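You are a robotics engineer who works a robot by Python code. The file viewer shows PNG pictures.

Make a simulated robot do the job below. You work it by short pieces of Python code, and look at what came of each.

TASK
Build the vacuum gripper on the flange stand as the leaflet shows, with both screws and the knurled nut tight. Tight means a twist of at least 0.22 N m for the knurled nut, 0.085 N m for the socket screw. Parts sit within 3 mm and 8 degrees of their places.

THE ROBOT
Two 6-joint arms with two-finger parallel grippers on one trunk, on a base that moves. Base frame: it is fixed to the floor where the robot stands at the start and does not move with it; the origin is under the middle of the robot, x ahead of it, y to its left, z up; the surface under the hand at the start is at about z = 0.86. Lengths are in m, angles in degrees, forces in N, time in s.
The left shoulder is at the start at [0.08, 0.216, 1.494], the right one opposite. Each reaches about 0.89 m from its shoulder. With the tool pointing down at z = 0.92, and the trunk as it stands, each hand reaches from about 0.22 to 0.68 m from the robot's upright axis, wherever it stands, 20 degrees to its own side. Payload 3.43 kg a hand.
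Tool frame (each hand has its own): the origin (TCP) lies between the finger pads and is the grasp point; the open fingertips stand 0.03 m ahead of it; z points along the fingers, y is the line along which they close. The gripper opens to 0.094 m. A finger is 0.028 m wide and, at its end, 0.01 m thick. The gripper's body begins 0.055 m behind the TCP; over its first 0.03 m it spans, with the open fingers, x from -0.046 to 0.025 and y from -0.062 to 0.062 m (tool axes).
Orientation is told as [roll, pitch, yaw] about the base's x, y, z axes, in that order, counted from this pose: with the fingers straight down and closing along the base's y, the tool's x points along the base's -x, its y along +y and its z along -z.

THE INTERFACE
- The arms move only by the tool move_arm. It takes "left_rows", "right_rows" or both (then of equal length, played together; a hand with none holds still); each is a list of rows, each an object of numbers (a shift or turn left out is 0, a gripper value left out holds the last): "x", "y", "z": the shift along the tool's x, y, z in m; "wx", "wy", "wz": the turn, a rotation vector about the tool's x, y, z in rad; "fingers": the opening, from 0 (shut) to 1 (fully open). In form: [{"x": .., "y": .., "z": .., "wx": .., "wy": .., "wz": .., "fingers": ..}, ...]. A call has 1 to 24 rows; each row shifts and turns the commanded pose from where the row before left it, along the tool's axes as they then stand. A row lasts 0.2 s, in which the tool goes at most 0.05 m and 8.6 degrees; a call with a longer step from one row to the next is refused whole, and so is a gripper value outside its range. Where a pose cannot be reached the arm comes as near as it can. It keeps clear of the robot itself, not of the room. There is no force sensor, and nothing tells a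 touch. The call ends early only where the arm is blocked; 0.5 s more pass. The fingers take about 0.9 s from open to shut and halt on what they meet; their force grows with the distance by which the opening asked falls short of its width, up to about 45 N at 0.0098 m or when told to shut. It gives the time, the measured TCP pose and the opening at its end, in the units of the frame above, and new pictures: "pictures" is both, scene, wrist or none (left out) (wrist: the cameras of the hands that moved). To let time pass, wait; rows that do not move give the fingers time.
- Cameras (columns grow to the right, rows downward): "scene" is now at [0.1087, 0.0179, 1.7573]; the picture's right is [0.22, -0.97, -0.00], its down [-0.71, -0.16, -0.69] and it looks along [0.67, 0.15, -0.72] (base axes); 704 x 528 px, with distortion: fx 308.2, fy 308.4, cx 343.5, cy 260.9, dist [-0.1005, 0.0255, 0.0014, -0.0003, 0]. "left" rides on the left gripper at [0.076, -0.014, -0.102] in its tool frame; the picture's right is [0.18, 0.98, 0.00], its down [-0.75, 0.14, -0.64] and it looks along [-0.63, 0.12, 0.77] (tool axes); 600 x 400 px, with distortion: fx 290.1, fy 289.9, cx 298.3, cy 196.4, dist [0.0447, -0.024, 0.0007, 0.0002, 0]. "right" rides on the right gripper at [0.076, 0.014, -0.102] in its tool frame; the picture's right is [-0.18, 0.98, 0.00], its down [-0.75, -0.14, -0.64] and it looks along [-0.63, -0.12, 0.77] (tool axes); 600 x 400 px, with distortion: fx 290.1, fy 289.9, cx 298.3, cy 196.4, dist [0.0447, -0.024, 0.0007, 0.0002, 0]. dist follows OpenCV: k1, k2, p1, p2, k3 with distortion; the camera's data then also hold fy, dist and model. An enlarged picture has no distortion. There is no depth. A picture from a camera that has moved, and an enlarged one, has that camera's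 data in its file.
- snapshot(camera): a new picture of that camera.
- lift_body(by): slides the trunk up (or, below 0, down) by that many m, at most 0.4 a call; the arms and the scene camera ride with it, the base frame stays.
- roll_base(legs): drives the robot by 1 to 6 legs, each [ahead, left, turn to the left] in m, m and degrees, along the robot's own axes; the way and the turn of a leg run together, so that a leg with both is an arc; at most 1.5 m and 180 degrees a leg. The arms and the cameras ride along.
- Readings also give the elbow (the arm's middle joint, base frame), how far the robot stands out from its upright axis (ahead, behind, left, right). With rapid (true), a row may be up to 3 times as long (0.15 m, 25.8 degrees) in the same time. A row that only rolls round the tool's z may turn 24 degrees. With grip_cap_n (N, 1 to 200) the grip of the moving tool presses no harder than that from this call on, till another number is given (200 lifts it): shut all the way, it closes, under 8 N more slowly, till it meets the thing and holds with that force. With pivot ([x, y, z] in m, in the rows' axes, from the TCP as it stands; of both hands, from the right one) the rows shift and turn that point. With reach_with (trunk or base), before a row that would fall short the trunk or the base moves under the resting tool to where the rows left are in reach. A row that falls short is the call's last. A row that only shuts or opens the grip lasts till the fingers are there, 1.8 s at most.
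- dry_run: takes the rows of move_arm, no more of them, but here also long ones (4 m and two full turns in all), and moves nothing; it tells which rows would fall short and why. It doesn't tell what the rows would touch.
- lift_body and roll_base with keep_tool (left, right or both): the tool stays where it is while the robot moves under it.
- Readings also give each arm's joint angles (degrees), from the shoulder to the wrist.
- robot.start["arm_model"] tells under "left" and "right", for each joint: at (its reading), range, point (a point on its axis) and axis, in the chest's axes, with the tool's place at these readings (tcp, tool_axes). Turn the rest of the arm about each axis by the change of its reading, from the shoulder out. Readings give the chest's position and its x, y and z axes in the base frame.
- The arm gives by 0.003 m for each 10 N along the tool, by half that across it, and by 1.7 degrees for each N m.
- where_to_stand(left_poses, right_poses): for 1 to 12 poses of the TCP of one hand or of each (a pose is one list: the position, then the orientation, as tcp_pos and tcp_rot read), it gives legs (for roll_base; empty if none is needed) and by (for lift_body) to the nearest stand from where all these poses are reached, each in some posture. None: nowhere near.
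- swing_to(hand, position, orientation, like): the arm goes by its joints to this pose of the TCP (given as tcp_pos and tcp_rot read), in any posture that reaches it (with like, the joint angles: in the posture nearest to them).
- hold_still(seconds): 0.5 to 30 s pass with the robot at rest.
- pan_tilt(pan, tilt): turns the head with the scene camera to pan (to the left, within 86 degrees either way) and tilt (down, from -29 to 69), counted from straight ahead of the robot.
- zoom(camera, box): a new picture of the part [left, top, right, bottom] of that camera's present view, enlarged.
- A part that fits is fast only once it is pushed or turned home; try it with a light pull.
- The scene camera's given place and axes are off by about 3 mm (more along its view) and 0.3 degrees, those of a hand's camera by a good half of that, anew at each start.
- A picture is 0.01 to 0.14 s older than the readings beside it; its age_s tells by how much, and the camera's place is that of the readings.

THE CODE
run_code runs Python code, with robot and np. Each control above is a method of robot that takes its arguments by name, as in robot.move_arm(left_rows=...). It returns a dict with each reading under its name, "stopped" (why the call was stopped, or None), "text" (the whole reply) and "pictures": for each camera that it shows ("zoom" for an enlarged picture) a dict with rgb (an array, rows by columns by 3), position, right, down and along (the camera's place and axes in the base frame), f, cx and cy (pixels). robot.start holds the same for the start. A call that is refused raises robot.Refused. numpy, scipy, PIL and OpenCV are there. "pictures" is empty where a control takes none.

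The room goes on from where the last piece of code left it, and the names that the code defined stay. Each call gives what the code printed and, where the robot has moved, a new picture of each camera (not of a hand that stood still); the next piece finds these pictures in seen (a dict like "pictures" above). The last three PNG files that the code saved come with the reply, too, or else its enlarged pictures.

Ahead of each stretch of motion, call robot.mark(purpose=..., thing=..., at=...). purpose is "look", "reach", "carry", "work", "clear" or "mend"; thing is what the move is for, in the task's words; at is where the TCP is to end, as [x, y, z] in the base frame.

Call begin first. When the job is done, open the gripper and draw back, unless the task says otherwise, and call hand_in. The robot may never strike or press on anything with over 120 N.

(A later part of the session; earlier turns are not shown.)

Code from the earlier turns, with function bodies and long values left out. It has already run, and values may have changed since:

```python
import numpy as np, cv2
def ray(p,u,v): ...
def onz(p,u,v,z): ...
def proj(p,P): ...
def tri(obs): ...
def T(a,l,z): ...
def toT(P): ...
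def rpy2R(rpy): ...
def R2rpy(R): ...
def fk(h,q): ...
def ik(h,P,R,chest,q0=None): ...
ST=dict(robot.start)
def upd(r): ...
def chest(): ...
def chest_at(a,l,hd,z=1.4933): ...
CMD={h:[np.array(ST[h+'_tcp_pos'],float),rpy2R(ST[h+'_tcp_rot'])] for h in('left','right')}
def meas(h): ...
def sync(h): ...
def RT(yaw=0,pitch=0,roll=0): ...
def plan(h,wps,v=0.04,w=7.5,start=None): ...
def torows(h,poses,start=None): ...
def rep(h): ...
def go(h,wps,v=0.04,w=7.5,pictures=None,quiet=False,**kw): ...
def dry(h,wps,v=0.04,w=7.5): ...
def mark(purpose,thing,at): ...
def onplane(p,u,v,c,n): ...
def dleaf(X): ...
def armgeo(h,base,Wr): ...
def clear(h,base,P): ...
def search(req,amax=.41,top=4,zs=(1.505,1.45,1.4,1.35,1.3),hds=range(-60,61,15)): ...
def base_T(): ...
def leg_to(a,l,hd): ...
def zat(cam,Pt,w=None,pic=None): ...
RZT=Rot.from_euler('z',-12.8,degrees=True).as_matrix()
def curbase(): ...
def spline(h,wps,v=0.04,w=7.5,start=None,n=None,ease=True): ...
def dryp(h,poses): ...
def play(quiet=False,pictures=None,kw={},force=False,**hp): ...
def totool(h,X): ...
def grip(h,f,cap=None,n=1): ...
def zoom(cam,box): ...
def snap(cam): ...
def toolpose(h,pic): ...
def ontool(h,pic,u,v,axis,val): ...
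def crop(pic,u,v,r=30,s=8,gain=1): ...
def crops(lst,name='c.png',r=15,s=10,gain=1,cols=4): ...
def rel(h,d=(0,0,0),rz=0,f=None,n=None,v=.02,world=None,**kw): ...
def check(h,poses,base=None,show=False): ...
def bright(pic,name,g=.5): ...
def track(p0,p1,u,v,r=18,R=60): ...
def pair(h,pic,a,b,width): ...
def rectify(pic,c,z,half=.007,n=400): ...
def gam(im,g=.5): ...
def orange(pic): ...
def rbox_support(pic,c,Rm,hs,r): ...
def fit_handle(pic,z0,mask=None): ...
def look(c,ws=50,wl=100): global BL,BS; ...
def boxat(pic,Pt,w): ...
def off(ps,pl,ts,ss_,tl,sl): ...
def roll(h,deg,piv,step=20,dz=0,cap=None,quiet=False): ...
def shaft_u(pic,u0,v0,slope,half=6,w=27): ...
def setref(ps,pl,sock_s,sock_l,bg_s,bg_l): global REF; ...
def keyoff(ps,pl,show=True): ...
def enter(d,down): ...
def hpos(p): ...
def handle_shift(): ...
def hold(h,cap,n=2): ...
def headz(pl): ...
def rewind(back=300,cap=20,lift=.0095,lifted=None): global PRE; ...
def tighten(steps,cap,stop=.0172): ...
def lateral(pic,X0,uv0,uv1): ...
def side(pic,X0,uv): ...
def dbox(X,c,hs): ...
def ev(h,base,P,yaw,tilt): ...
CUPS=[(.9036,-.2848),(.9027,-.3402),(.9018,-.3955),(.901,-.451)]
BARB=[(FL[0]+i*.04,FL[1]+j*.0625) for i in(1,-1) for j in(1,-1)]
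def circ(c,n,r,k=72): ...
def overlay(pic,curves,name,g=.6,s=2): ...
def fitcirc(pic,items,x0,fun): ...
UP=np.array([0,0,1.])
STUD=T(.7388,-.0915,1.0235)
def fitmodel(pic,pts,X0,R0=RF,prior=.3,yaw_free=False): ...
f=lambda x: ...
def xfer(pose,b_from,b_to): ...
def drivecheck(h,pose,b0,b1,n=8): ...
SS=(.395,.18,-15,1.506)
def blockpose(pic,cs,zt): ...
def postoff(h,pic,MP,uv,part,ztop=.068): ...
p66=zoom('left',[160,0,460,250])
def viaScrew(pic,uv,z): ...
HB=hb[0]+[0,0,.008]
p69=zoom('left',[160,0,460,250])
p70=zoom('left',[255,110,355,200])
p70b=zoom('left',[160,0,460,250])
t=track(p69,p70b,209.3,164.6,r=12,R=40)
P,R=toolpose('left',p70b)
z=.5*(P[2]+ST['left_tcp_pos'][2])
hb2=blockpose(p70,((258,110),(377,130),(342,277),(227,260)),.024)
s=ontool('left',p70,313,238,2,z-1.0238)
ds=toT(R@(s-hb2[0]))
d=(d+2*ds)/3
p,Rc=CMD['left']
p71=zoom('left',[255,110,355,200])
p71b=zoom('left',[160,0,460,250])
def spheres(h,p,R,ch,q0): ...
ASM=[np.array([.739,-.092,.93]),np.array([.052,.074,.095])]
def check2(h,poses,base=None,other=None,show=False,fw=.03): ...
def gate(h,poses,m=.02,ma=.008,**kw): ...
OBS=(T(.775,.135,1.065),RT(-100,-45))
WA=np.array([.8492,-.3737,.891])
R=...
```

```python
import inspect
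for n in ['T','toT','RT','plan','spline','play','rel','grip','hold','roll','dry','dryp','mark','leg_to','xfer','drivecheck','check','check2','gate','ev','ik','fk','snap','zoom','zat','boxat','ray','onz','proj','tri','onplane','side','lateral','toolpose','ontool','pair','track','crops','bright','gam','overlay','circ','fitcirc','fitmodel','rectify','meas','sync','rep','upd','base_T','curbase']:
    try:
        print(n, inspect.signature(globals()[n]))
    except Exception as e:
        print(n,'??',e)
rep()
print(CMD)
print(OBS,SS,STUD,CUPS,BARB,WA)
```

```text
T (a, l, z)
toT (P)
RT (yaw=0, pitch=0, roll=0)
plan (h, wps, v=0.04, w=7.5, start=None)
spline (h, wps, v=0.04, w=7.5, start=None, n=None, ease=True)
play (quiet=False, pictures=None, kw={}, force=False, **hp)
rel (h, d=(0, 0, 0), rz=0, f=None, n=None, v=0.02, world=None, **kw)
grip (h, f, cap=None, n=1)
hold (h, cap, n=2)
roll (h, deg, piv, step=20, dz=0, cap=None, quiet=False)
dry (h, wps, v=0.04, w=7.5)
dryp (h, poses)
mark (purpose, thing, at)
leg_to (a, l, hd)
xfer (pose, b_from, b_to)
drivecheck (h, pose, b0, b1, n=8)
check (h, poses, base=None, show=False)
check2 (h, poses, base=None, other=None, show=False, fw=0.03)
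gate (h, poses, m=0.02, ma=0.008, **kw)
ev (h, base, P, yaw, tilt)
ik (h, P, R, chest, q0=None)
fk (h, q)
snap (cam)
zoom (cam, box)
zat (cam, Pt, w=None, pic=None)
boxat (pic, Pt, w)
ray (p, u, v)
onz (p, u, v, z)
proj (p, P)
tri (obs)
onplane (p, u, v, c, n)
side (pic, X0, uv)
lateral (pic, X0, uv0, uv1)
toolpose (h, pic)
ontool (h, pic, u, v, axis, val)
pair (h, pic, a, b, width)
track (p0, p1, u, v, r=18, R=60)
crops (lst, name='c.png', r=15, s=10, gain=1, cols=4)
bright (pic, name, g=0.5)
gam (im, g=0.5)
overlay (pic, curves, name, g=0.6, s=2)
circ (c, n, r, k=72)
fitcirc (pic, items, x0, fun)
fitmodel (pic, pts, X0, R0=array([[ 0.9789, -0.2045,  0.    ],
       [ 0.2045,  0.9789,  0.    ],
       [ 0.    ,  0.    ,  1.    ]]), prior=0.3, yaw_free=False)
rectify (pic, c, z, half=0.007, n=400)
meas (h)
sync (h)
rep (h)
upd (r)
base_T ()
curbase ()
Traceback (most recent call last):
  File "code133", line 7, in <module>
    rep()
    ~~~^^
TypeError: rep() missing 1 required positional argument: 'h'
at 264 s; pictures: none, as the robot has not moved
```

```python
rep('left');rep('right')
print(CMD)
print(OBS,SS,STUD,CUPS,BARB,WA)
from PIL import Image
s=snap('scene'); l=snap('left'); r=snap('right')
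Image.fromarray(s['rgb']).save('s.png');Image.fromarray(l['rgb']).save('l.png');Image.fromarray(r['rgb']).save('r.png')
print(ST.keys())
```

```text
left t 263.5 T [ 0.7398 -0.0932  1.0326] rot [-0.1, 0.2, -79.0] gap 0.0299 err mm [ 1.3 -0.6  0.6] deg [ 0.2  0.1 -0.1] q [-50.9, 26.8, 0.0, 76.6, 0.0, -103.5, -26.2] chest z 1.5073  
right t 263.5 T [ 0.783  -0.3542  1.2172] rot [0.2, -35.0, -26.8] gap 0.0515 err mm [-1.3 -0.4  1.9] deg [ 0.1 -0.   0.2] q [26.0, 14.8, 0.0, 125.0, 0.6, -104.7, -0.6] chest z 1.5073  
{'left': [array([0.7407, 0.0733, 1.032 ]), array([[-0.1925,  0.9813,  0.    ],
       [ 0.9813,  0.1925,  0.    ],
       [ 0.    ,  0.    , -1.    ]])], 'right': [array([ 0.8432, -0.1712,  1.2153]), array([[-0.7305,  0.4515,  0.5123],
       [ 0.3706,  0.8922, -0.2579],
       [-0.5736,  0.0014, -0.8192]])]}
(array([0.7258, 0.3033, 1.065 ]), array([[-0.0345,  0.9988,  0.0345],
       [ 0.7063,  0.0488, -0.7063],
       [-0.7071, -0.    , -0.7071]])) (0.395, 0.18, -15, 1.506) [0.7407 0.0745 1.0235] [(0.9036, -0.2848), (0.9027, -0.3402), (0.9018, -0.3955), (0.901, -0.451)] [(np.float64(0.7788), np.float64(-0.029799999999999993)), (np.float64(0.7788), np.float64(-0.1548)), (np.float64(0.6988), np.float64(-0.029799999999999993)), (np.float64(0.6988), np.float64(-0.1548))] [ 0.8492 -0.3737  0.891 ]
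dict_keys(['stopped', 'text', 'time', 'left_tcp_pos', 'left_tcp_rot', 'left_finger_gap', 'left_joint angles', 'left_elbow', 'right_tcp_pos', 'right_tcp_rot', 'right_finger_gap', 'right_joint angles', 'right_elbow', 'trunk travel left (down, up)', 'robot x, y, heading', 'stands out', 'chest position', 'chest axes', 'head pan, tilt', 'pictures', 'arm_model', "right joints allow a turn about the tool's z of", 'left hand out of reach, approached as far as the arm can', "left joints allow a turn about the tool's z of", 'taken'])
at 264 s; pictures: s.png, l.png, r.png
```

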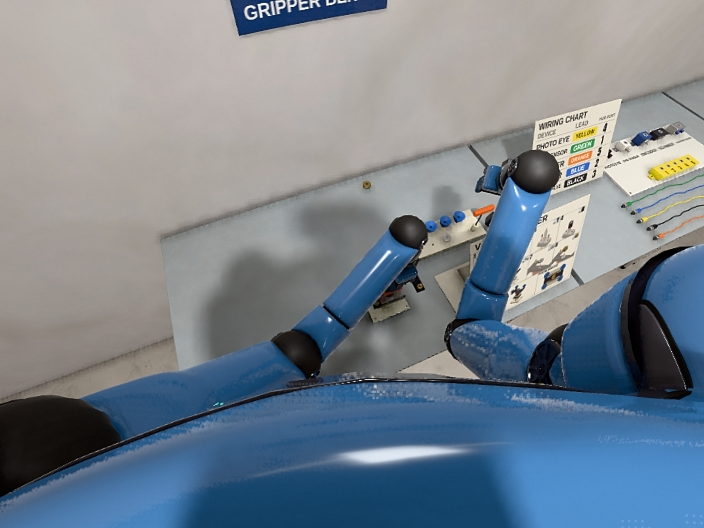

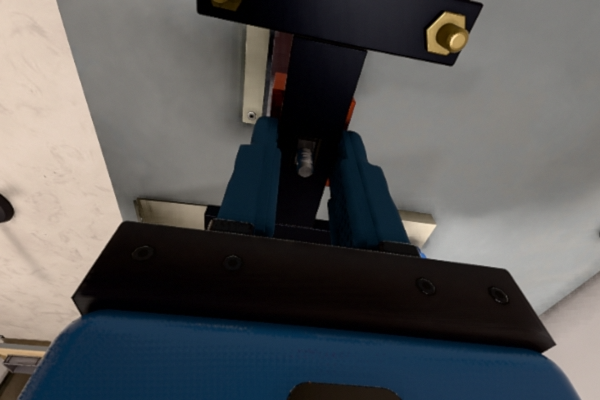

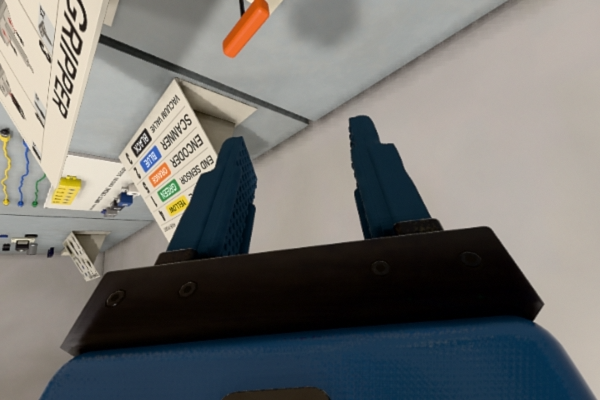

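```python
p,R=CMD['left']
print(toT(p))
up=p+np.array([0,0,.034])
ps=spline('left',[dict(p=up,R=R,f=.5),dict(p=T(.752,.0,1.078),R=RT(-95,-14),f=.5),dict(p=OBS[0],R=OBS[1],f=.6)],v=.04)
o=check2('left',ps,show=True)
for x in ps: print(np.round(toT(x[0]),4))
print(robot.dry_run(left_rows=torows('left',ps))['text'][:600])
```

```text
[ 0.7385 -0.0926  1.032 ]
left 9 leaf 0.133@0 asm 0.086@0 key 0.334 arm 0.075@0 low 1.061 j6 109@2 err 0.0000 j1 -51..-5 j4max 120 j7 -70..-26
[[  0.133   0.086   0.334   0.075   1.111 107.629   0.    -50.873  80.347
    0.02  -26.159]
 [  0.15    0.098   0.353   0.08    1.123 108.588   0.    -49.451  87.356
    1.911 -27.778]
 [  0.2     0.102   0.399   0.116   1.111 108.786   0.    -45.066  99.499
    5.44  -32.005]
 [  0.25    0.11    0.444   0.147   1.097 107.274   0.    -39.524 108.807
    9.974 -36.984]
 [  0.291   0.12    0.481   0.176   1.088 103.759   0.    -33.184 114.776
   16.425 -42.244]
 [  0.331   0.136   0.517   0.208   1.084 100.319   0.    -25.813 118.52
   23.806 -48.851]
 [  0.369   0.157   0.552   0.241   1.083  97.707   0.    -17.609 119.979
   31.955 -56.81 ]
 [  0.405   0.179   0.584   0.274   1.072  96.569   0.     -9.008 119.146
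   40.442 -65.715]
 [  0.422   0.19    0.599   0.291   1.061  96.634   0.     -4.744 117.89
   44.619 -70.312]]
[ 0.7385 -0.0926  1.0583]
[ 0.7401 -0.0814  1.0714]
[ 0.7461 -0.039   1.0765]
[0.7524 0.0028 1.078 ]
[0.7576 0.0348 1.0777]
[0.7627 0.0655 1.0763]
[0.7676 0.0947 1.0734]
[0.7726 0.1221 1.0685]
[0.775 0.135 1.065]
every row is in reach
at 264 s; pictures: scene
```

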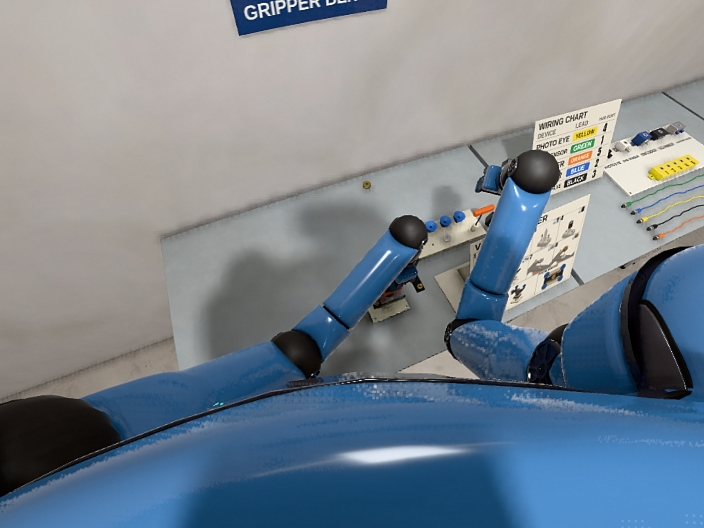

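```python
mark('clear','H-frame',OBS[0])
grip('left',.5)
r=play(left=ps,pictures='both')
```

```text
left t 264.5 T [ 0.7389 -0.0936  1.0308] rot [-0.1, 0.2, -79.0] gap 0.0468 err mm [ 0.4 -1.  -1.2] deg [ 0.2  0.1 -0.1] q [-50.9, 26.8, 0.0, 76.4, 0.0, -103.3, -26.2] chest z 1.5072  
left t 266.7 T [0.776  0.1331 1.0629] rot [-0.1, -45.0, -87.0] gap 0.0568 err mm [ 1.  -1.9 -2.1] deg [-0.   0.1  0.1] q [-4.9, -9.3, 0.0, 117.7, 44.6, -96.2, -70.2] chest z 1.5072
at 267 s; pictures: scene, left
```

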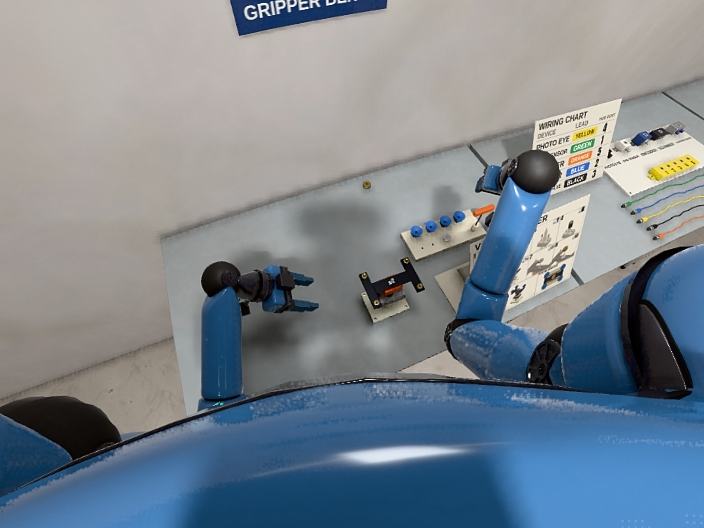

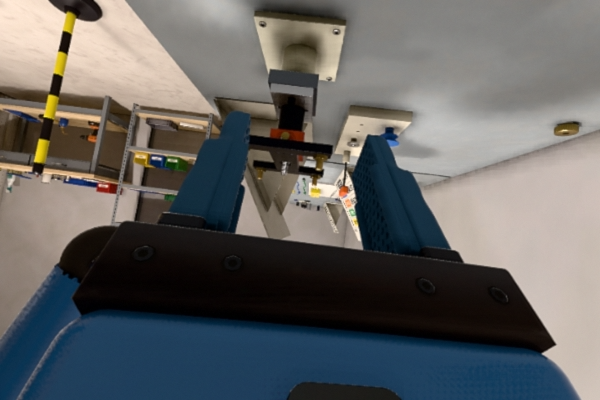

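```python
sync('left')
zl=zat('left',(.739,-.092,1.0),w=130)
zs=zat('scene',(.739,-.092,1.0),w=110)
zw=zat('scene',(.86,-.36,.89),w=110)
Image.fromarray(gam(zl['rgb'][::-1,::-1],.7)).save('a.png');Image.fromarray(gam(zs['rgb'],.7)).save('b.png');Image.fromarray(zw['rgb']).save('c.png')
print(toT(zl['position']),zl['rgb'].shape,zs['rgb'].shape)
```

```text
[0.7834 0.2613 1.0824] (396, 600, 3) (525, 704, 3)
at 267 s; pictures: a.png, b.png, c.png
```

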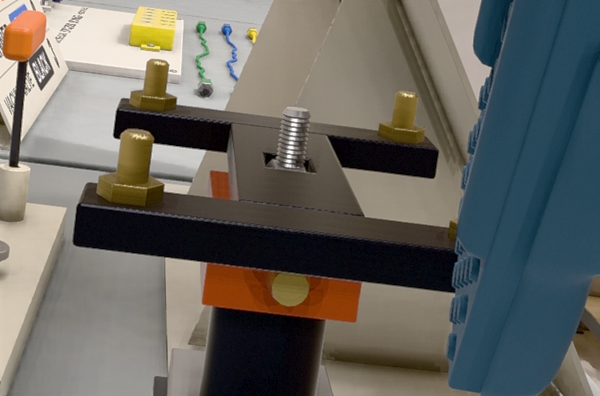

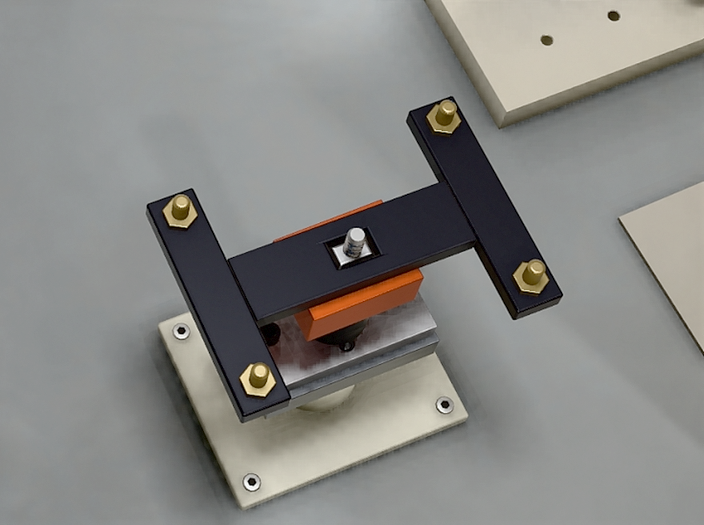

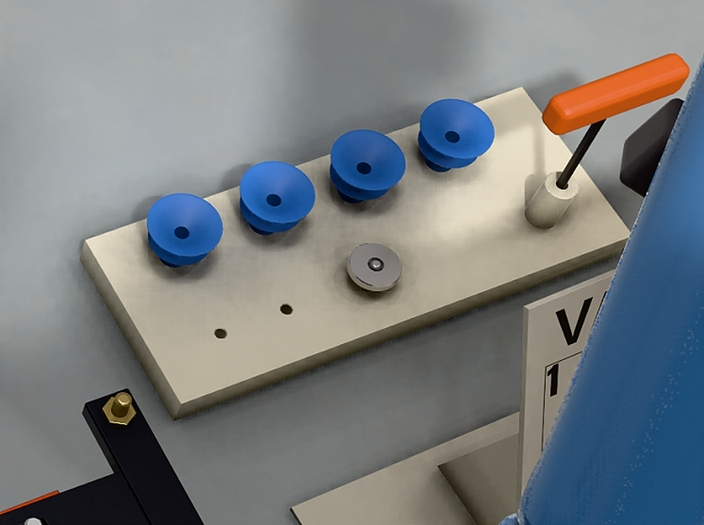

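```python
print('washer top centre',toT(onz(zw,375,264,.893)))
print('stud tip',toT(onz(zs,357,235,1.0238)), 'tri', tri([(zs,357,235),(zl,599-296,395-111)]))
WT=np.array([.007,0,.025])
def wpose(c,yaw,tilt,off=WT):
    R=RT(yaw,-tilt);return T(*c)-R@off,R
for yaw,tilt in [(-120,30),(-105,30),(-105,35),(-90,35),(-90,40),(-75,40)]:
    p,R=wpose(WA,yaw,tilt);print(yaw,tilt,end=' ');check2('right',[(p+np.array([0,0,dz]),R,None) for dz in (.15,.1,.05,.02,0)])
for yaw,tilt in [(-10,30),(-30,30),(-30,35),(-45,35),(-60,35)]:
    p,R=wpose((.739,-.092,1.02),yaw,tilt);print(yaw,tilt,end=' ');check2('right',[(p+np.array([0,0,dz]),R,None) for dz in (.05,.02,0)])
```

```text
washer top centre [ 0.8529 -0.3755  0.893 ]
stud tip [ 0.7404 -0.093   1.0238] tri (array([0.7441, 0.0731, 1.0233]), [0.0012, 0.0012])
-120 30 right 5 leaf 0.047@3 asm 0.096@4 key 0.054 arm 0.255@1 low 0.946 j6 102@0 err 0.0000 j1 11..11 j4max 69 j7 88..106
-105 30 right 5 leaf 0.038@4 asm 0.073@4 key 0.064 arm 0.245@1 low 0.946 j6 97@0 err 0.0000 j1 11..11 j4max 78 j7 73..88
-105 35 right 5 leaf 0.049@4 asm 0.061@4 key 0.073 arm 0.239@1 low 0.935 j6 96@0 err 0.0000 j1 10..10 j4max 77 j7 75..93
-90 35 right 5 leaf 0.042@3 asm 0.050@4 key 0.078 arm 0.237@1 low 0.935 j6 89@0 err 0.0000 j1 11..11 j4max 85 j7 60..76
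-90 40 right 5 leaf 0.053@2 asm 0.035@4 key 0.087 arm 0.231@3 low 0.922 j6 87@0 err 0.0000 j1 9..9 j4max 85 j7 63..81
-75 40 right 5 leaf 0.037@2 asm 0.032@4 key 0.082 arm 0.234@4 low 0.922 j6 80@0 err 0.0000 j1 11..11 j4max 93 j7 47..63
-10 30 right 3 leaf 0.120@2 asm 0.058@2 key 0.338 arm 0.139@2 low 1.075 j6 89@0 err 0.0000 j1 -7..-7 j4max 137 j7 2..2
-30 30 right 3 leaf 0.129@2 asm 0.058@2 key 0.351 arm 0.127@2 low 1.075 j6 93@0 err 0.0000 j1 -16..-16 j4max 136 j7 27..30
-30 35 right 3 leaf 0.134@2 asm 0.053@2 key 0.358 arm 0.123@2 low 1.064 j6 87@0 err 0.0000 j1 -19..-19 j4max 136 j7 30..33
-45 35 right 3 leaf 0.146@2 asm 0.053@2 key 0.371 arm 0.095@2 low 1.064 j6 95@0 err 0.0000 j1 -25..-25 j4max 133 j7 47..51
-60 35 right 3 leaf 0.160@2 asm 0.053@2 key 0.384 arm 0.065@2 low 1.064 j6 104@0 err 0.0000 j1 -28..-28 j4max 129 j7 60..66
at 267 s; pictures: none, as the robot has not moved
```

```python
WA=np.array([.851,-.3745,.891])
pw,Rw=wpose(WA,-105,35)
pre=pw+np.array([0,0,.035])
best=None
for via in [(.90,-.33,1.17,-75),(.88,-.33,1.18,-80),(.87,-.34,1.17,-85),(.86,-.33,1.17,-90)]:
  for via2 in [(.875,-.345,1.04,-103),(.865,-.35,1.04,-105)]:
    ps=spline('right',[dict(p=T(*via[:3]),R=RT(via[3],-35),f=.5),dict(p=T(*via2[:3]),R=RT(via2[3],-35),f=.5),dict(p=pre,R=Rw,f=.5)],v=.045,w=8)
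    print(via,via2,end=' ');check2('right',ps)
print(toT(pre))
```

```text
(0.9, -0.33, 1.17, -75) (0.875, -0.345, 1.04, -103) right 12 leaf 0.051@11 asm 0.079@11 key 0.077 arm 0.228@6 low 0.970 j6 103@0 err 0.0000 j1 6..22 j4max 121 j7 5..88
(0.9, -0.33, 1.17, -75) (0.865, -0.35, 1.04, -105) right 12 leaf 0.051@11 asm 0.079@11 key 0.077 arm 0.229@6 low 0.970 j6 103@0 err 0.0000 j1 6..21 j4max 121 j7 6..88
(0.88, -0.33, 1.18, -80) (0.875, -0.345, 1.04, -103) right 13 leaf 0.051@12 asm 0.079@12 key 0.077 arm 0.228@7 low 0.970 j6 104@0 err 0.0000 j1 6..22 j4max 123 j7 5..88
(0.88, -0.33, 1.18, -80) (0.865, -0.35, 1.04, -105) right 13 leaf 0.051@12 asm 0.079@12 key 0.077 arm 0.229@7 low 0.970 j6 104@0 err 0.0000 j1 6..22 j4max 123 j7 5..88
(0.87, -0.34, 1.17, -85) (0.875, -0.345, 1.04, -103) right 13 leaf 0.051@12 asm 0.079@12 key 0.077 arm 0.231@8 low 0.970 j6 104@0 err 0.0000 j1 6..23 j4max 123 j7 4..88
(0.87, -0.34, 1.17, -85) (0.865, -0.35, 1.04, -105) right 13 leaf 0.051@12 asm 0.079@12 key 0.077 arm 0.231@8 low 0.970 j6 104@0 err 0.0000 j1 7..23 j4max 123 j7 4..88
(0.86, -0.33, 1.17, -90) (0.875, -0.345, 1.04, -103) right 14 leaf 0.051@13 asm 0.079@13 key 0.077 arm 0.229@8 low 0.970 j6 106@6 err 0.0000 j1 6..23 j4max 124 j7 4..88
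(0.86, -0.33, 1.17, -90) (0.865, -0.35, 1.04, -105) right 14 leaf 0.051@13 asm 0.079@13 key 0.077 arm 0.229@7 low 0.970 j6 106@7 err 0.0000 j1 6..23 j4max 124 j7 4..88
[ 0.8532 -0.3662  0.9505]
at 267 s; pictures: none, as the robot has not moved
```

```python
r0=snap('right')
z1=zoom('right',[320,100,500,260]);z2=zoom('right',[130,120,310,280])
Image.fromarray(gam(z1['rgb'],.5)).save('a.png');Image.fromarray(gam(z2['rgb'],.5)).save('b.png')
z3=zat('scene',(.775,.135,1.065),w=110);Image.fromarray(gam(z3['rgb'],.6)).save('c.png')
print(z1['rgb'].shape)
```

```text
(396, 600, 3)
at 267 s; pictures: a.png, b.png, c.png
```

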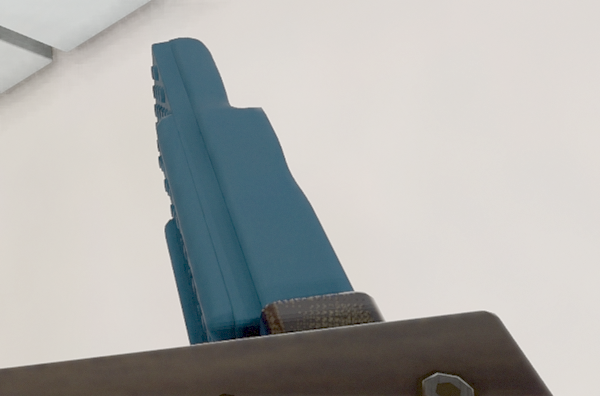

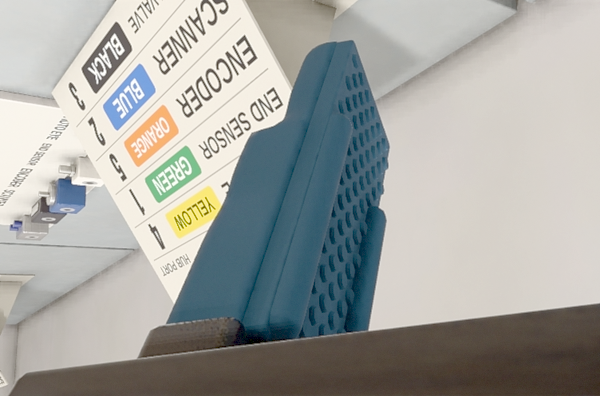

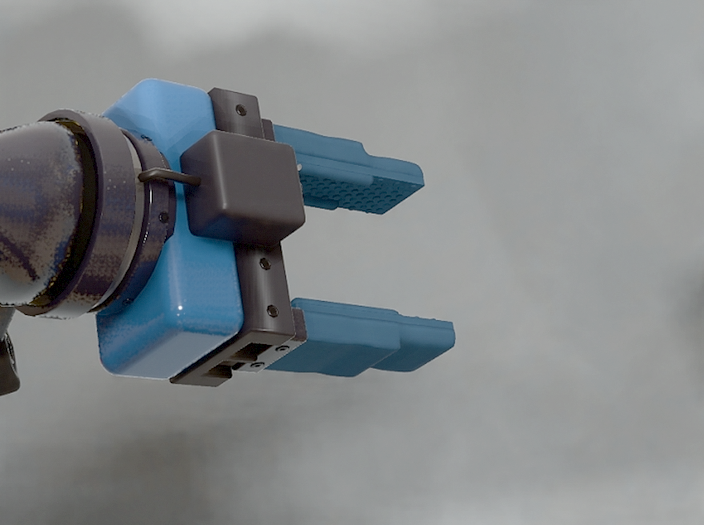

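```python
for nm,(u,v) in dict(tip_in=(152,44),tip_out=(205,44),step_in=(231,107),step_out=(262,110),knee=(290,172),base=(354,292),pad=(157,122)).items():
    print(nm,np.round(ontool('right',z1,u,v,0,.014),4))
for nm,(u,v) in dict(tip_in=(354,42),tip_out=(312,50),step_in=(283,122),step_out=(252,134),knee=(222,205),base=(167,322),pad=(350,120)).items():
    print(nm,np.round(ontool('right',z2,u,v,0,.014),4))
```

```text
tip_in [0.014  0.0262 0.0249]
tip_out [0.014  0.0354 0.0212]
step_in [ 0.014   0.0351 -0.0016]
step_out [ 0.014   0.0394 -0.0039]
knee [ 0.014   0.039  -0.0206]
base [ 0.014   0.0395 -0.0442]
pad [ 0.014   0.0234 -0.0025]
tip_in [ 0.014  -0.025   0.0242]
tip_out [ 0.014  -0.0335  0.0239]
step_in [ 0.014  -0.0338 -0.0008]
step_out [ 0.014  -0.0388 -0.003 ]
knee [ 0.014  -0.0386 -0.0212]
base [ 0.014  -0.0391 -0.0434]
pad [ 0.014  -0.0214 -0.0036]
at 267 s; pictures: none, as the robot has not moved
```

```python
for nm,(u,v) in dict(c1=(354,42),c2=(389,146),c3=(381,208),c4=(345,116)).items():
    print(nm,np.round(ontool('right',z2,u,v,1,-.0254),4))
def fingerpts(gap):
    out=[]
    for s in(1,-1):
        for x in np.linspace(-.014,.014,8):
            for z in np.linspace(-.055,.03,35):
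                th=.010 if z>0 else .0145
                for y in (gap/2,gap/2+th/2,gap/2+th): out.append([x,s*y,z])
    return np.array(out)
def dcup(X,c,z0=.880):
    "distance to a cup's envelope"
    prof=np.array([[0,0],[.008,0],[.008,.008],[.0155,.0145],[.012,.019],[.02,.029],[0,.029]])
    rr=np.hypot(X[:,0]-c[0],X[:,1]-c[1]);P=np.c_[rr,X[:,2]-z0];d=np.full(len(X),9.)
    for a,b in zip(prof[:-1],prof[1:]):
        t=np.clip((P-a)@(b-a)/((b-a)@(b-a)),0,1);d=np.minimum(d,np.linalg.norm(P-a-t[:,None]*(b-a),axis=1))
    from matplotlib.path import Path
    return d
def dcup(X,c,z0=.880):
    prof=np.array([[0,0],[.008,0],[.008,.008],[.0155,.0145],[.012,.019],[.02,.029],[0,.029]])
    rr=np.hypot(X[:,0]-c[0],X[:,1]-c[1]);P=np.c_[rr,X[:,2]-z0];d=np.full(len(X),9.)
    for a,b in zip(prof[:-1],prof[1:]):
        t=np.clip((P-a)@(b-a)/((b-a)@(b-a)),0,1);d=np.minimum(d,np.linalg.norm(P-a-t[:,None]*(b-a),axis=1))
    ins=(P[:,1]>0)&(P[:,1]<.029)&(rr<np.interp(P[:,1],[0,.008,.0145,.019,.029],[.008,.008,.0155,.012,.02]))
    return np.where(ins,-d,d)
def fT(p,R,gap): return toT(p)+fingerpts(gap)@(RZT@R).T
sh=np.array([.002,-.001])
for yaw,tilt in [(-120,30),(-105,35),(-95,35),(-90,35),(-90,40),(-80,40)]:
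  for gap in (.036,.040):
    p,R=wpose(WA,yaw,tilt)
    print(yaw,tilt,gap,[round(min(dcup(fT(p+np.array([0,0,dz]),R,gap),np.array(c)+sh).min() for dz in (0,.005,.01,.02,.03)),4) for c in CUPS],round(fT(p,R,gap)[:,2].min(),4))
```

```text
c1 [ 0.0134 -0.0254  0.0255]
c2 [-0.012  -0.0254  0.0248]
c3 [-0.0136 -0.0254  0.0061]
c4 [ 0.0092 -0.0254  0.0057]
-120 30 0.036 [np.float64(0.0583), np.float64(0.015), np.float64(0.0058), np.float64(0.0394)] 0.8832
-120 30 0.04 [np.float64(0.0587), np.float64(0.015), np.float64(0.0041), np.float64(0.0376)] 0.8832
-105 35 0.036 [np.float64(0.0481), np.float64(0.0061), np.float64(0.0087), np.float64(0.0391)] 0.8829
-105 35 0.04 [np.float64(0.0481), np.float64(0.0054), np.float64(0.0067), np.float64(0.0377)] 0.8829
-95 35 0.036 [np.float64(0.0441), np.float64(0.0043), np.float64(0.0066), np.float64(0.0408)] 0.8829
-95 35 0.04 [np.float64(0.0437), np.float64(0.003), np.float64(0.0046), np.float64(0.0399)] 0.8829
-90 35 0.036 [np.float64(0.0427), np.float64(0.0043), np.float64(0.0049), np.float64(0.0422)] 0.8829
-90 35 0.04 [np.float64(0.0421), np.float64(0.0026), np.float64(0.0029), np.float64(0.0415)] 0.8829
-90 40 0.036 [np.float64(0.038), np.float64(0.0029), np.float64(0.0052), np.float64(0.043)] 0.8827
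-90 40 0.04 [np.float64(0.0374), np.float64(0.0012), np.float64(0.0034), np.float64(0.0423)] 0.8827
-80 40 0.036 [np.float64(0.0377), np.float64(0.0062), np.float64(0.0036), np.float64(0.0468)] 0.8827
-80 40 0.04 [np.float64(0.0365), np.float64(0.0042), np.float64(0.0023), np.float64(0.0465)] 0.8827
at 267 s; pictures: none, as the robot has not moved
```

```python
pw,Rw=wpose(WA,-107,35)
pre=pw+np.array([0,0,.035])
ps=spline('right',[dict(p=T(.88,-.33,1.18),R=RT(-80,-35),f=.4),dict(p=T(.865,-.35,1.04),R=RT(-105,-35),f=.4),dict(p=pre,R=Rw,f=.4)],v=.045,w=8)
gate('right',ps)
mark('reach','washer',pw)
r=play(right=ps,pictures='both')
zr=zat('right',WA,w=150);Image.fromarray(gam(zr['rgb'],.8)).save('a.png')
```

```text
right 13 leaf 0.052@12 asm 0.080@12 key 0.076 arm 0.229@7 low 0.970 j6 104@0 err 0.0000 j1 6..22 j4max 123 j7 5..90
right t 269.7 T [ 0.8527 -0.3649  0.9516] rot [-0.1, -35.1, -93.9] gap 0.0374 err mm [-0.8  1.4  1.1] deg [-0.1  0.1  0.2] q [9.5, 28.6, 0.0, 52.3, -35.6, -78.4, 89.3] chest z 1.5072
at 270 s; pictures: scene, right, a.png
```

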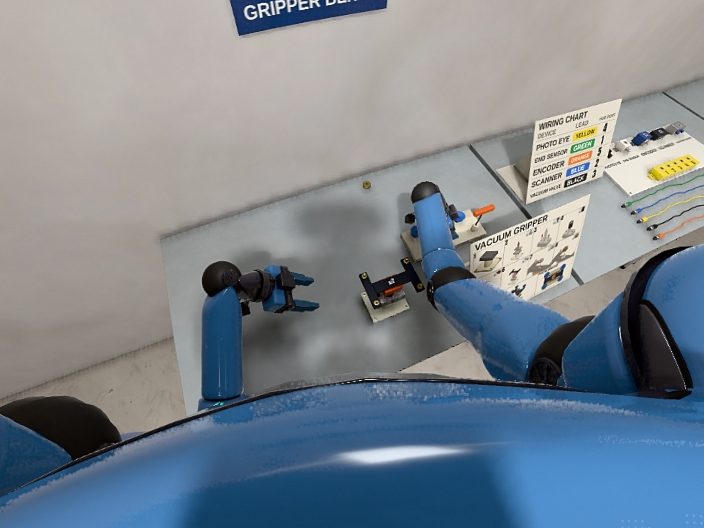

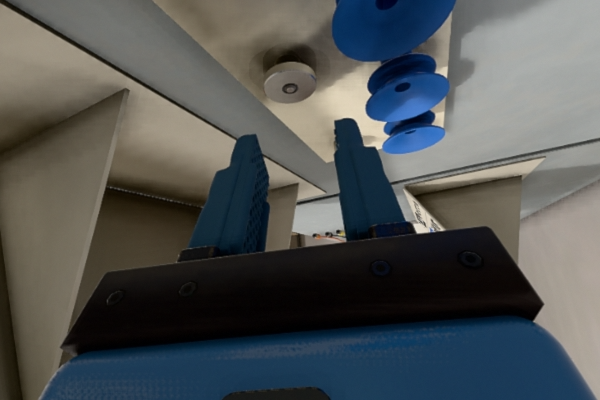

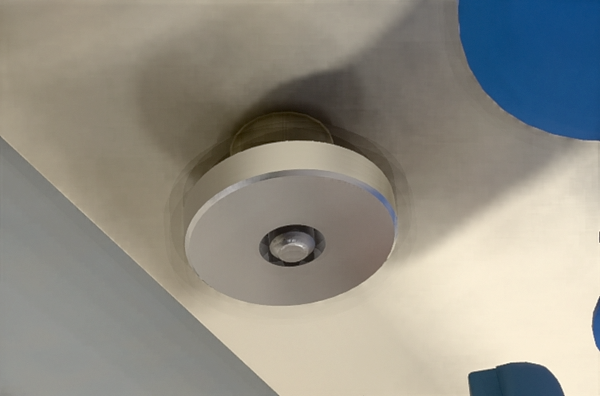

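```python
P,e=tri([(zr,292.5,245),(zw,375,264)]);print('tri',toT(P),e)
for z in (.891,.893,.895):
    a,b,c,d=[toT(onz(zr,u,v,z)) for u,v in [(185,247),(396,227),(287,306),(290,175)]]
    h1,h2=[toT(onz(zr,u,v,z)) for u,v in [(259,248),(326,243)]]
    print(z,'centre',(h1+h2)/2,(c+d)/2,'dia',np.linalg.norm(a-b),np.linalg.norm(c-d),'hole',np.linalg.norm(h1-h2))
c0=onz(zr,292.5,245,.893)
overlay(zr,[circ(c0+np.array([0,0,-.0005]),UP,.014),circ(c0,UP,.0043),circ(c0+np.array([0,0,-.005]),UP,.014),circ(c0+np.array([0,0,-.013]),UP,.007)],'a.png',g=.8)
p,R=toolpose('right',zr);print('in tool',R.T@(c0-p))
for i,(u,v) in enumerate([]):pass
rr=seen['right']
print(toT(onz(rr,407,97,.909)),toT(onz(rr,414,139,.909)))
```

```text
tri [ 0.8502 -0.3718  0.8994] [0.0002, 0.0002]
0.891 centre [ 0.8456 -0.3829  0.891 ] [ 0.8451 -0.3827  0.891 ] dia 0.029247596523361587 0.028928509553140535 hole 0.009389321896485942
0.893 centre [ 0.8467 -0.3803  0.893 ] [ 0.8462 -0.3801  0.893 ] dia 0.028670720852289264 0.02835792751067238 hole 0.009204128170716966
0.895 centre [ 0.8478 -0.3778  0.895 ] [ 0.8473 -0.3776  0.895 ] dia 0.028093845181217016 0.027787345468204123 hole 0.00901893444494804
in tool [ 0.0209 -0.0008  0.058 ]
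[ 0.9026 -0.4004  0.909 ] [ 0.9018 -0.4581  0.909 ]
at 270 s; pictures: a.png
```

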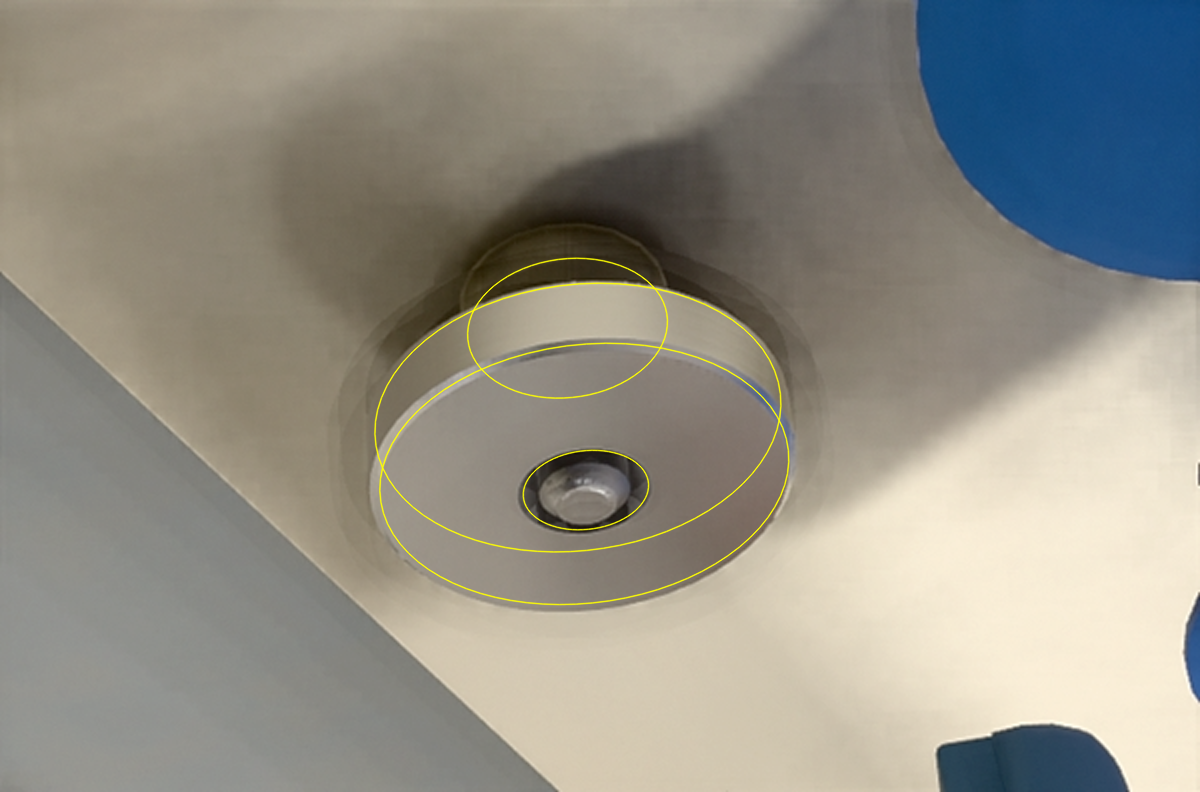

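```python
from scipy.optimize import least_squares
pts=[(287,112),(262,116),(243,128),(233,143),(231,151),(310,116),(325,127),(333,141)]
X=np.array([toT(onz(zr,u,v,.880))[:2] for u,v in pts])
f=least_squares(lambda x:np.linalg.norm(X-x[:2],axis=1)-x[2],[.85,-.375,.007]);print('pedestal foot',f.x,f.fun.round(4))
o,d=ray(zr,292.5,245);o=toT(o);d=RZT@d
t=((f.x[:2]-o[:2])@d[:2])/(d[:2]@d[:2]);print('top',o+t*d)
zl2=zat('left',(.85,-.375,.895),w=60);Image.fromarray(gam(zl2['rgb'][::-1,::-1],.8)).save('a.png')
overlay(zr,[circ(T(f.x[0],f.x[1],.88),UP,f.x[2])],'b.png',g=.7)
```

```text
pedestal foot [ 0.848  -0.3775  0.007 ] [-0.      0.0001 -0.     -0.      0.      0.     -0.0001  0.    ]
top [ 0.848  -0.3774  0.8952]
at 270 s; pictures: a.png, b.png
```

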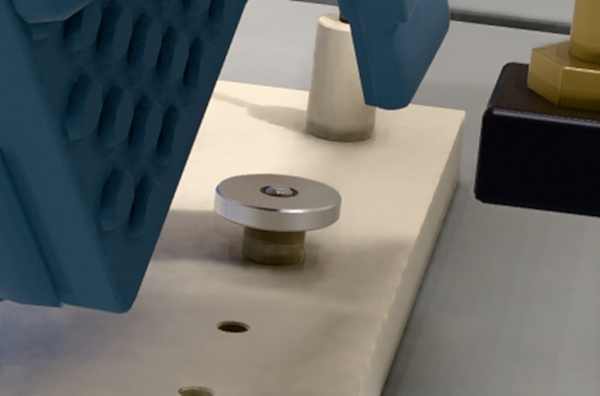

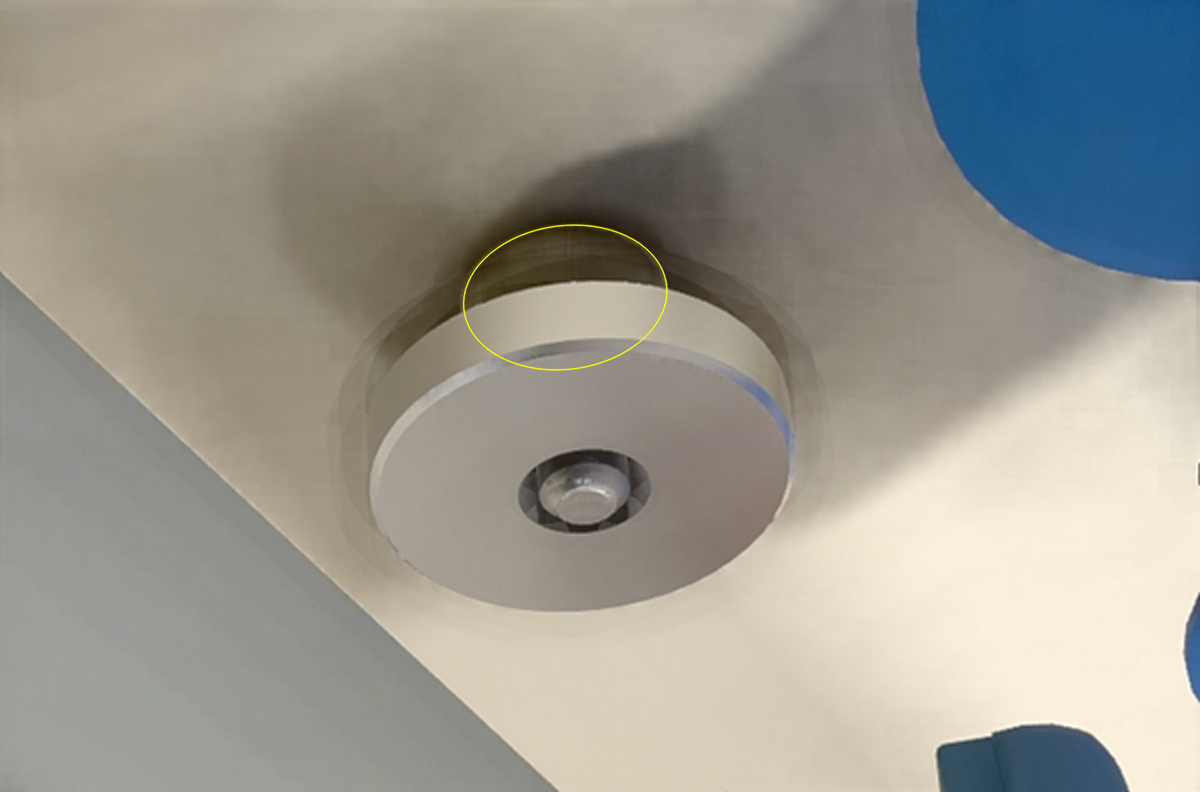

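```python
WA=np.array([.848,-.3772,.8925]);WT=np.array([.007,0,.0245])
pw,Rw=wpose(WA,-107,35,WT)
print([round(dcup(fT(pw,Rw,.0374),np.array(c)+[0,-.003]).min(),4) for c in CUPS],fT(pw,Rw,.0374)[:,2].min())
ps=spline('right',[dict(p=pw+np.array([0,0,.016]),R=Rw),dict(p=pw,R=Rw)],v=.015)
gate('right',ps)
r=play(right=ps)
zr=zat('right',WA,w=170);zl2=zat('left',(.85,-.375,.895),w=60)
Image.fromarray(gam(zr['rgb'],.7)).save('a.png');Image.fromarray(gam(zl2['rgb'][::-1,::-1],.7)).save('b.png')
```

```text
[np.float64(0.0505), np.float64(0.0083), np.float64(0.009), np.float64(0.0392)] 0.8839796287019531
right 4 leaf 0.047@3 asm 0.066@3 key 0.068 arm 0.245@0 low 0.936 j6 77@0 err 0.0000 j1 10..10 j4max 49 j7 90..95
right t 270.9 T [ 0.8505 -0.3685  0.9179] rot [-0.1, -35.1, -94.0] gap 0.0374 err mm [0.1 0.8 1.3] deg [-0.1  0.1  0.1] q [9.9, 31.4, 0.0, 41.1, -36.9, -71.4, 94.1] chest z 1.5072
at 271 s; pictures: scene, right, a.png, b.png
```

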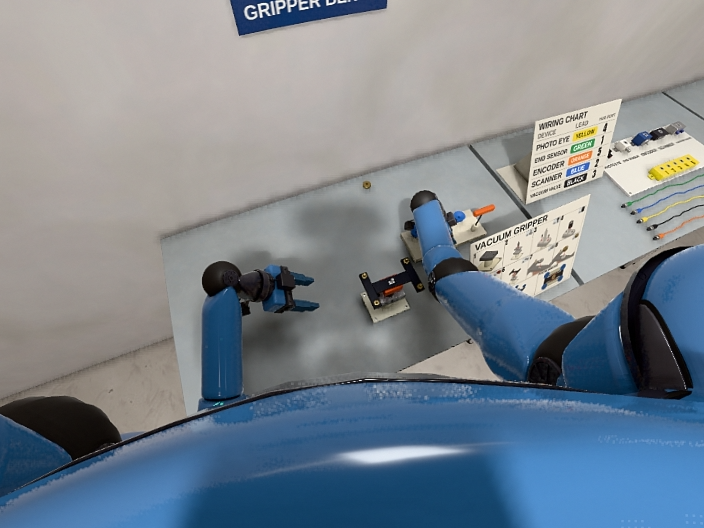

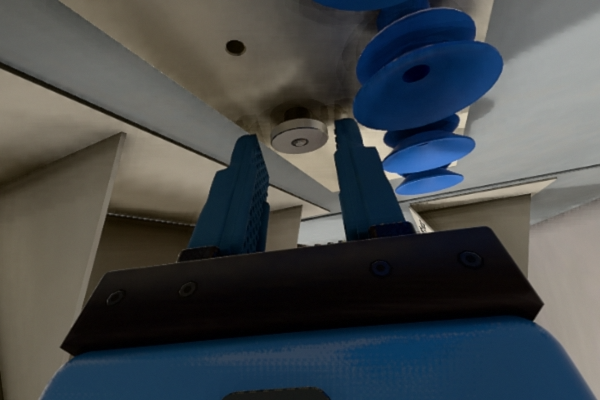

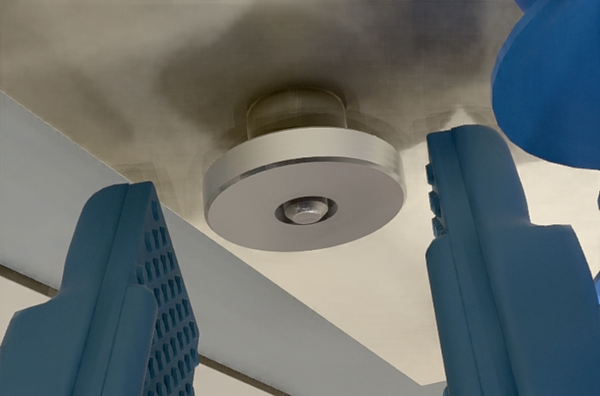

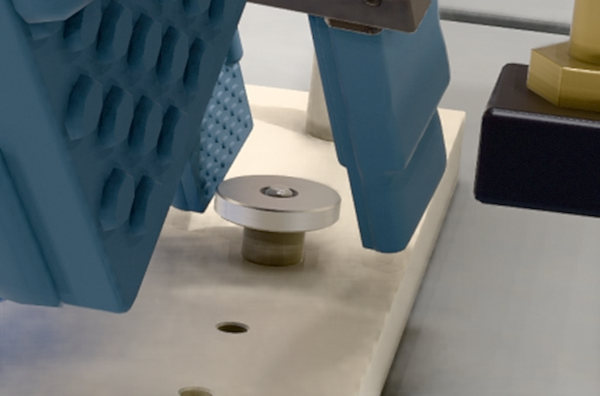

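```python
c=onz(zr,306,210.5,.895);p,R=toolpose('right',zr);print(toT(c),R.T@(c-[0,0,.0025]-p))
print(pair('right',zr,(204,212),(406,190),.028))
print(ontool('right',zr,152,182,0,.0125),ontool('right',zr,427,135,0,.0125))
```

```text
[ 0.8488 -0.377   0.895 ] [0.0076 0.0016 0.0261]
[0.008  0.0017 0.0234]
[ 0.0125 -0.0192  0.0278] [0.0125 0.0195 0.0276]
at 271 s; pictures: none, as the robot has not moved
```

```python
p,R=CMD['right']
p1=p+R@np.array([0,.0012,0])+np.array([0,0,-.0007])
r=play(right=[(p1,R,None)],kw=dict(grip_cap_n=20))
grip('right',0,cap=20)
zr=zat('right',WA,w=170);zl2=zat('left',(.85,-.375,.895),w=60)
Image.fromarray(gam(zr['rgb'],.7)).save('a.png');Image.fromarray(gam(zl2['rgb'][::-1,::-1],.7)).save('b.png')
```

```text
right t 271.3 T [ 0.8509 -0.3699  0.9193] rot [-0.1, -35.1, -94.0] gap 0.0374 err mm [-0.7 -0.3  3.4] deg [-0.1  0.1  0.1] q [9.9, 31.8, 0.0, 40.4, -36.9, -71.1, 94.3] chest z 1.5072  
right t 272.6 T [ 0.8508 -0.3698  0.9189] rot [-0.2, -35.1, -94.0] gap 0.0266 err mm [-0.8 -0.2  3. ] deg [-0.1  0.2  0.1] q [9.9, 31.8, 0.0, 40.3, -36.9, -71.1, 94.3] chest z 1.5072
at 273 s; pictures: scene, right, a.png, b.png
```

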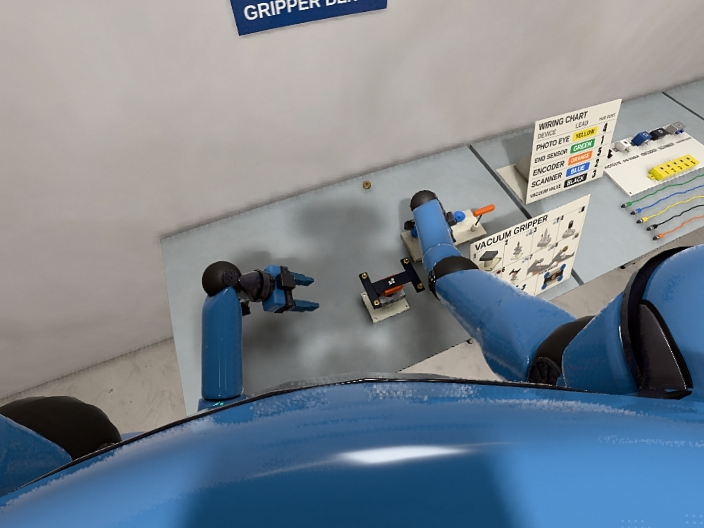

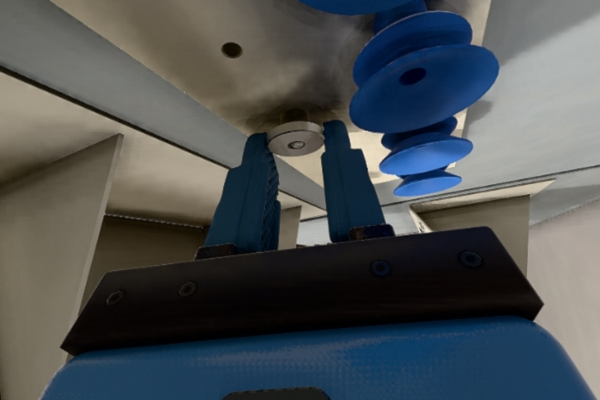

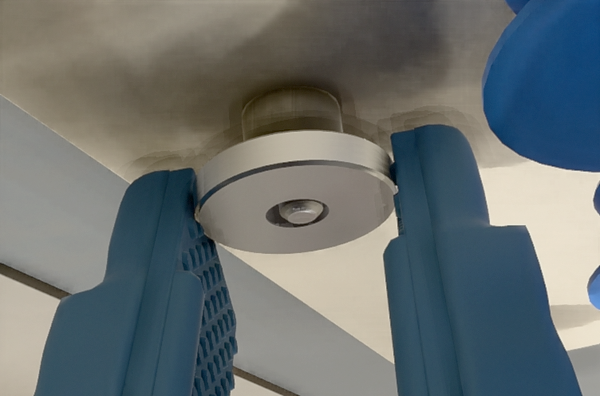

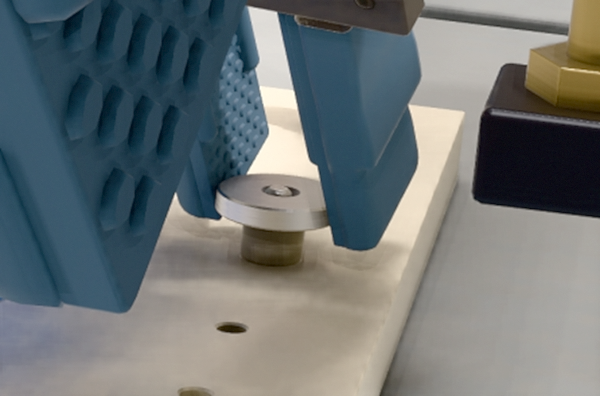

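```python
c=onz(zr,297.5,213,.895);p,R=toolpose('right',zr);print(toT(c),R.T@(c-[0,0,.0025]-p))
print(pair('right',zr,(196,217),(398,192),.028))
pts=[(287,88),(262,94),(246,107),(242,120),(310,89),(330,96),(341,110)]
X=np.array([toT(onz(zr,u,v,.880))[:2] for u,v in pts])
f=least_squares(lambda x:np.linalg.norm(X-x[:2],axis=1)-x[2],[.85,-.375,.007]);print('pedestal foot',f.x,f.fun.round(4))
zz=zoom('right',[245,95,345,162]);Image.fromarray(gam(zz['rgb'],.55)).save('a.png')
zl3=zat('left',(.848,-.377,.895),w=40);Image.fromarray(gam(zl3['rgb'][::-1,::-1],.7)).save('b.png')
```

```text
[ 0.8475 -0.3771  0.895 ] [ 0.0064 -0.0003  0.0262]
[ 0.0074 -0.0001  0.022 ]
pedestal foot [ 0.8482 -0.3767  0.0071] [ 0.      0.0002 -0.     -0.0001 -0.0002 -0.0001  0.0002]
at 273 s; pictures: a.png, b.png
```

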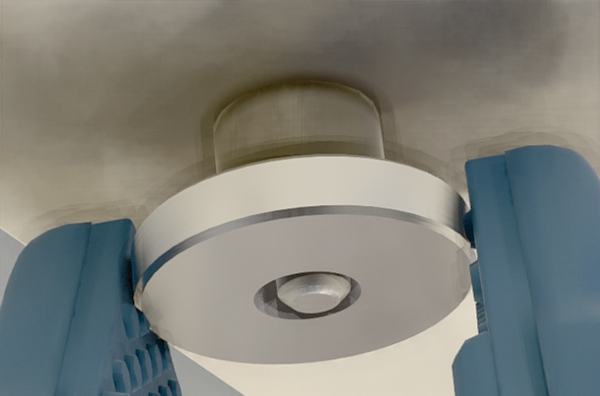

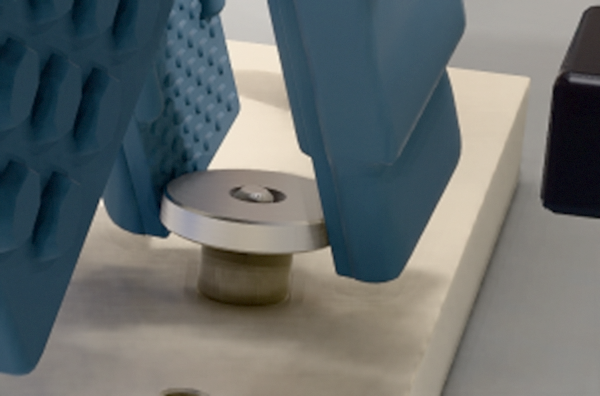

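```python
mark('carry','washer',wpose((.739,-.092,1.018),-30,35,WT)[0])
p,R=CMD['right']
ps=spline('right',[dict(p=p+np.array([0,0,.008]),R=R,),dict(p=p+np.array([0,0,.034]),R=R)],v=.012)
r=play(right=ps)
zz=zoom('right',[245,95,345,162]);Image.fromarray(gam(zz['rgb'],.55)).save('a.png')
zl3=zat('left',(.848,-.377,.925),w=50);Image.fromarray(gam(zl3['rgb'][::-1,::-1],.7)).save('b.png')
```

```text
right t 273.8 T [ 0.8501 -0.3702  0.9514] rot [-0.2, -35.1, -94.0] gap 0.0266 err mm [-1.5 -0.6  1.5] deg [-0.1  0.2  0.1] q [9.9, 28.7, 0.0, 52.2, -35.5, -78.1, 88.9] chest z 1.5072
at 274 s; pictures: scene, right, a.png, b.png
```

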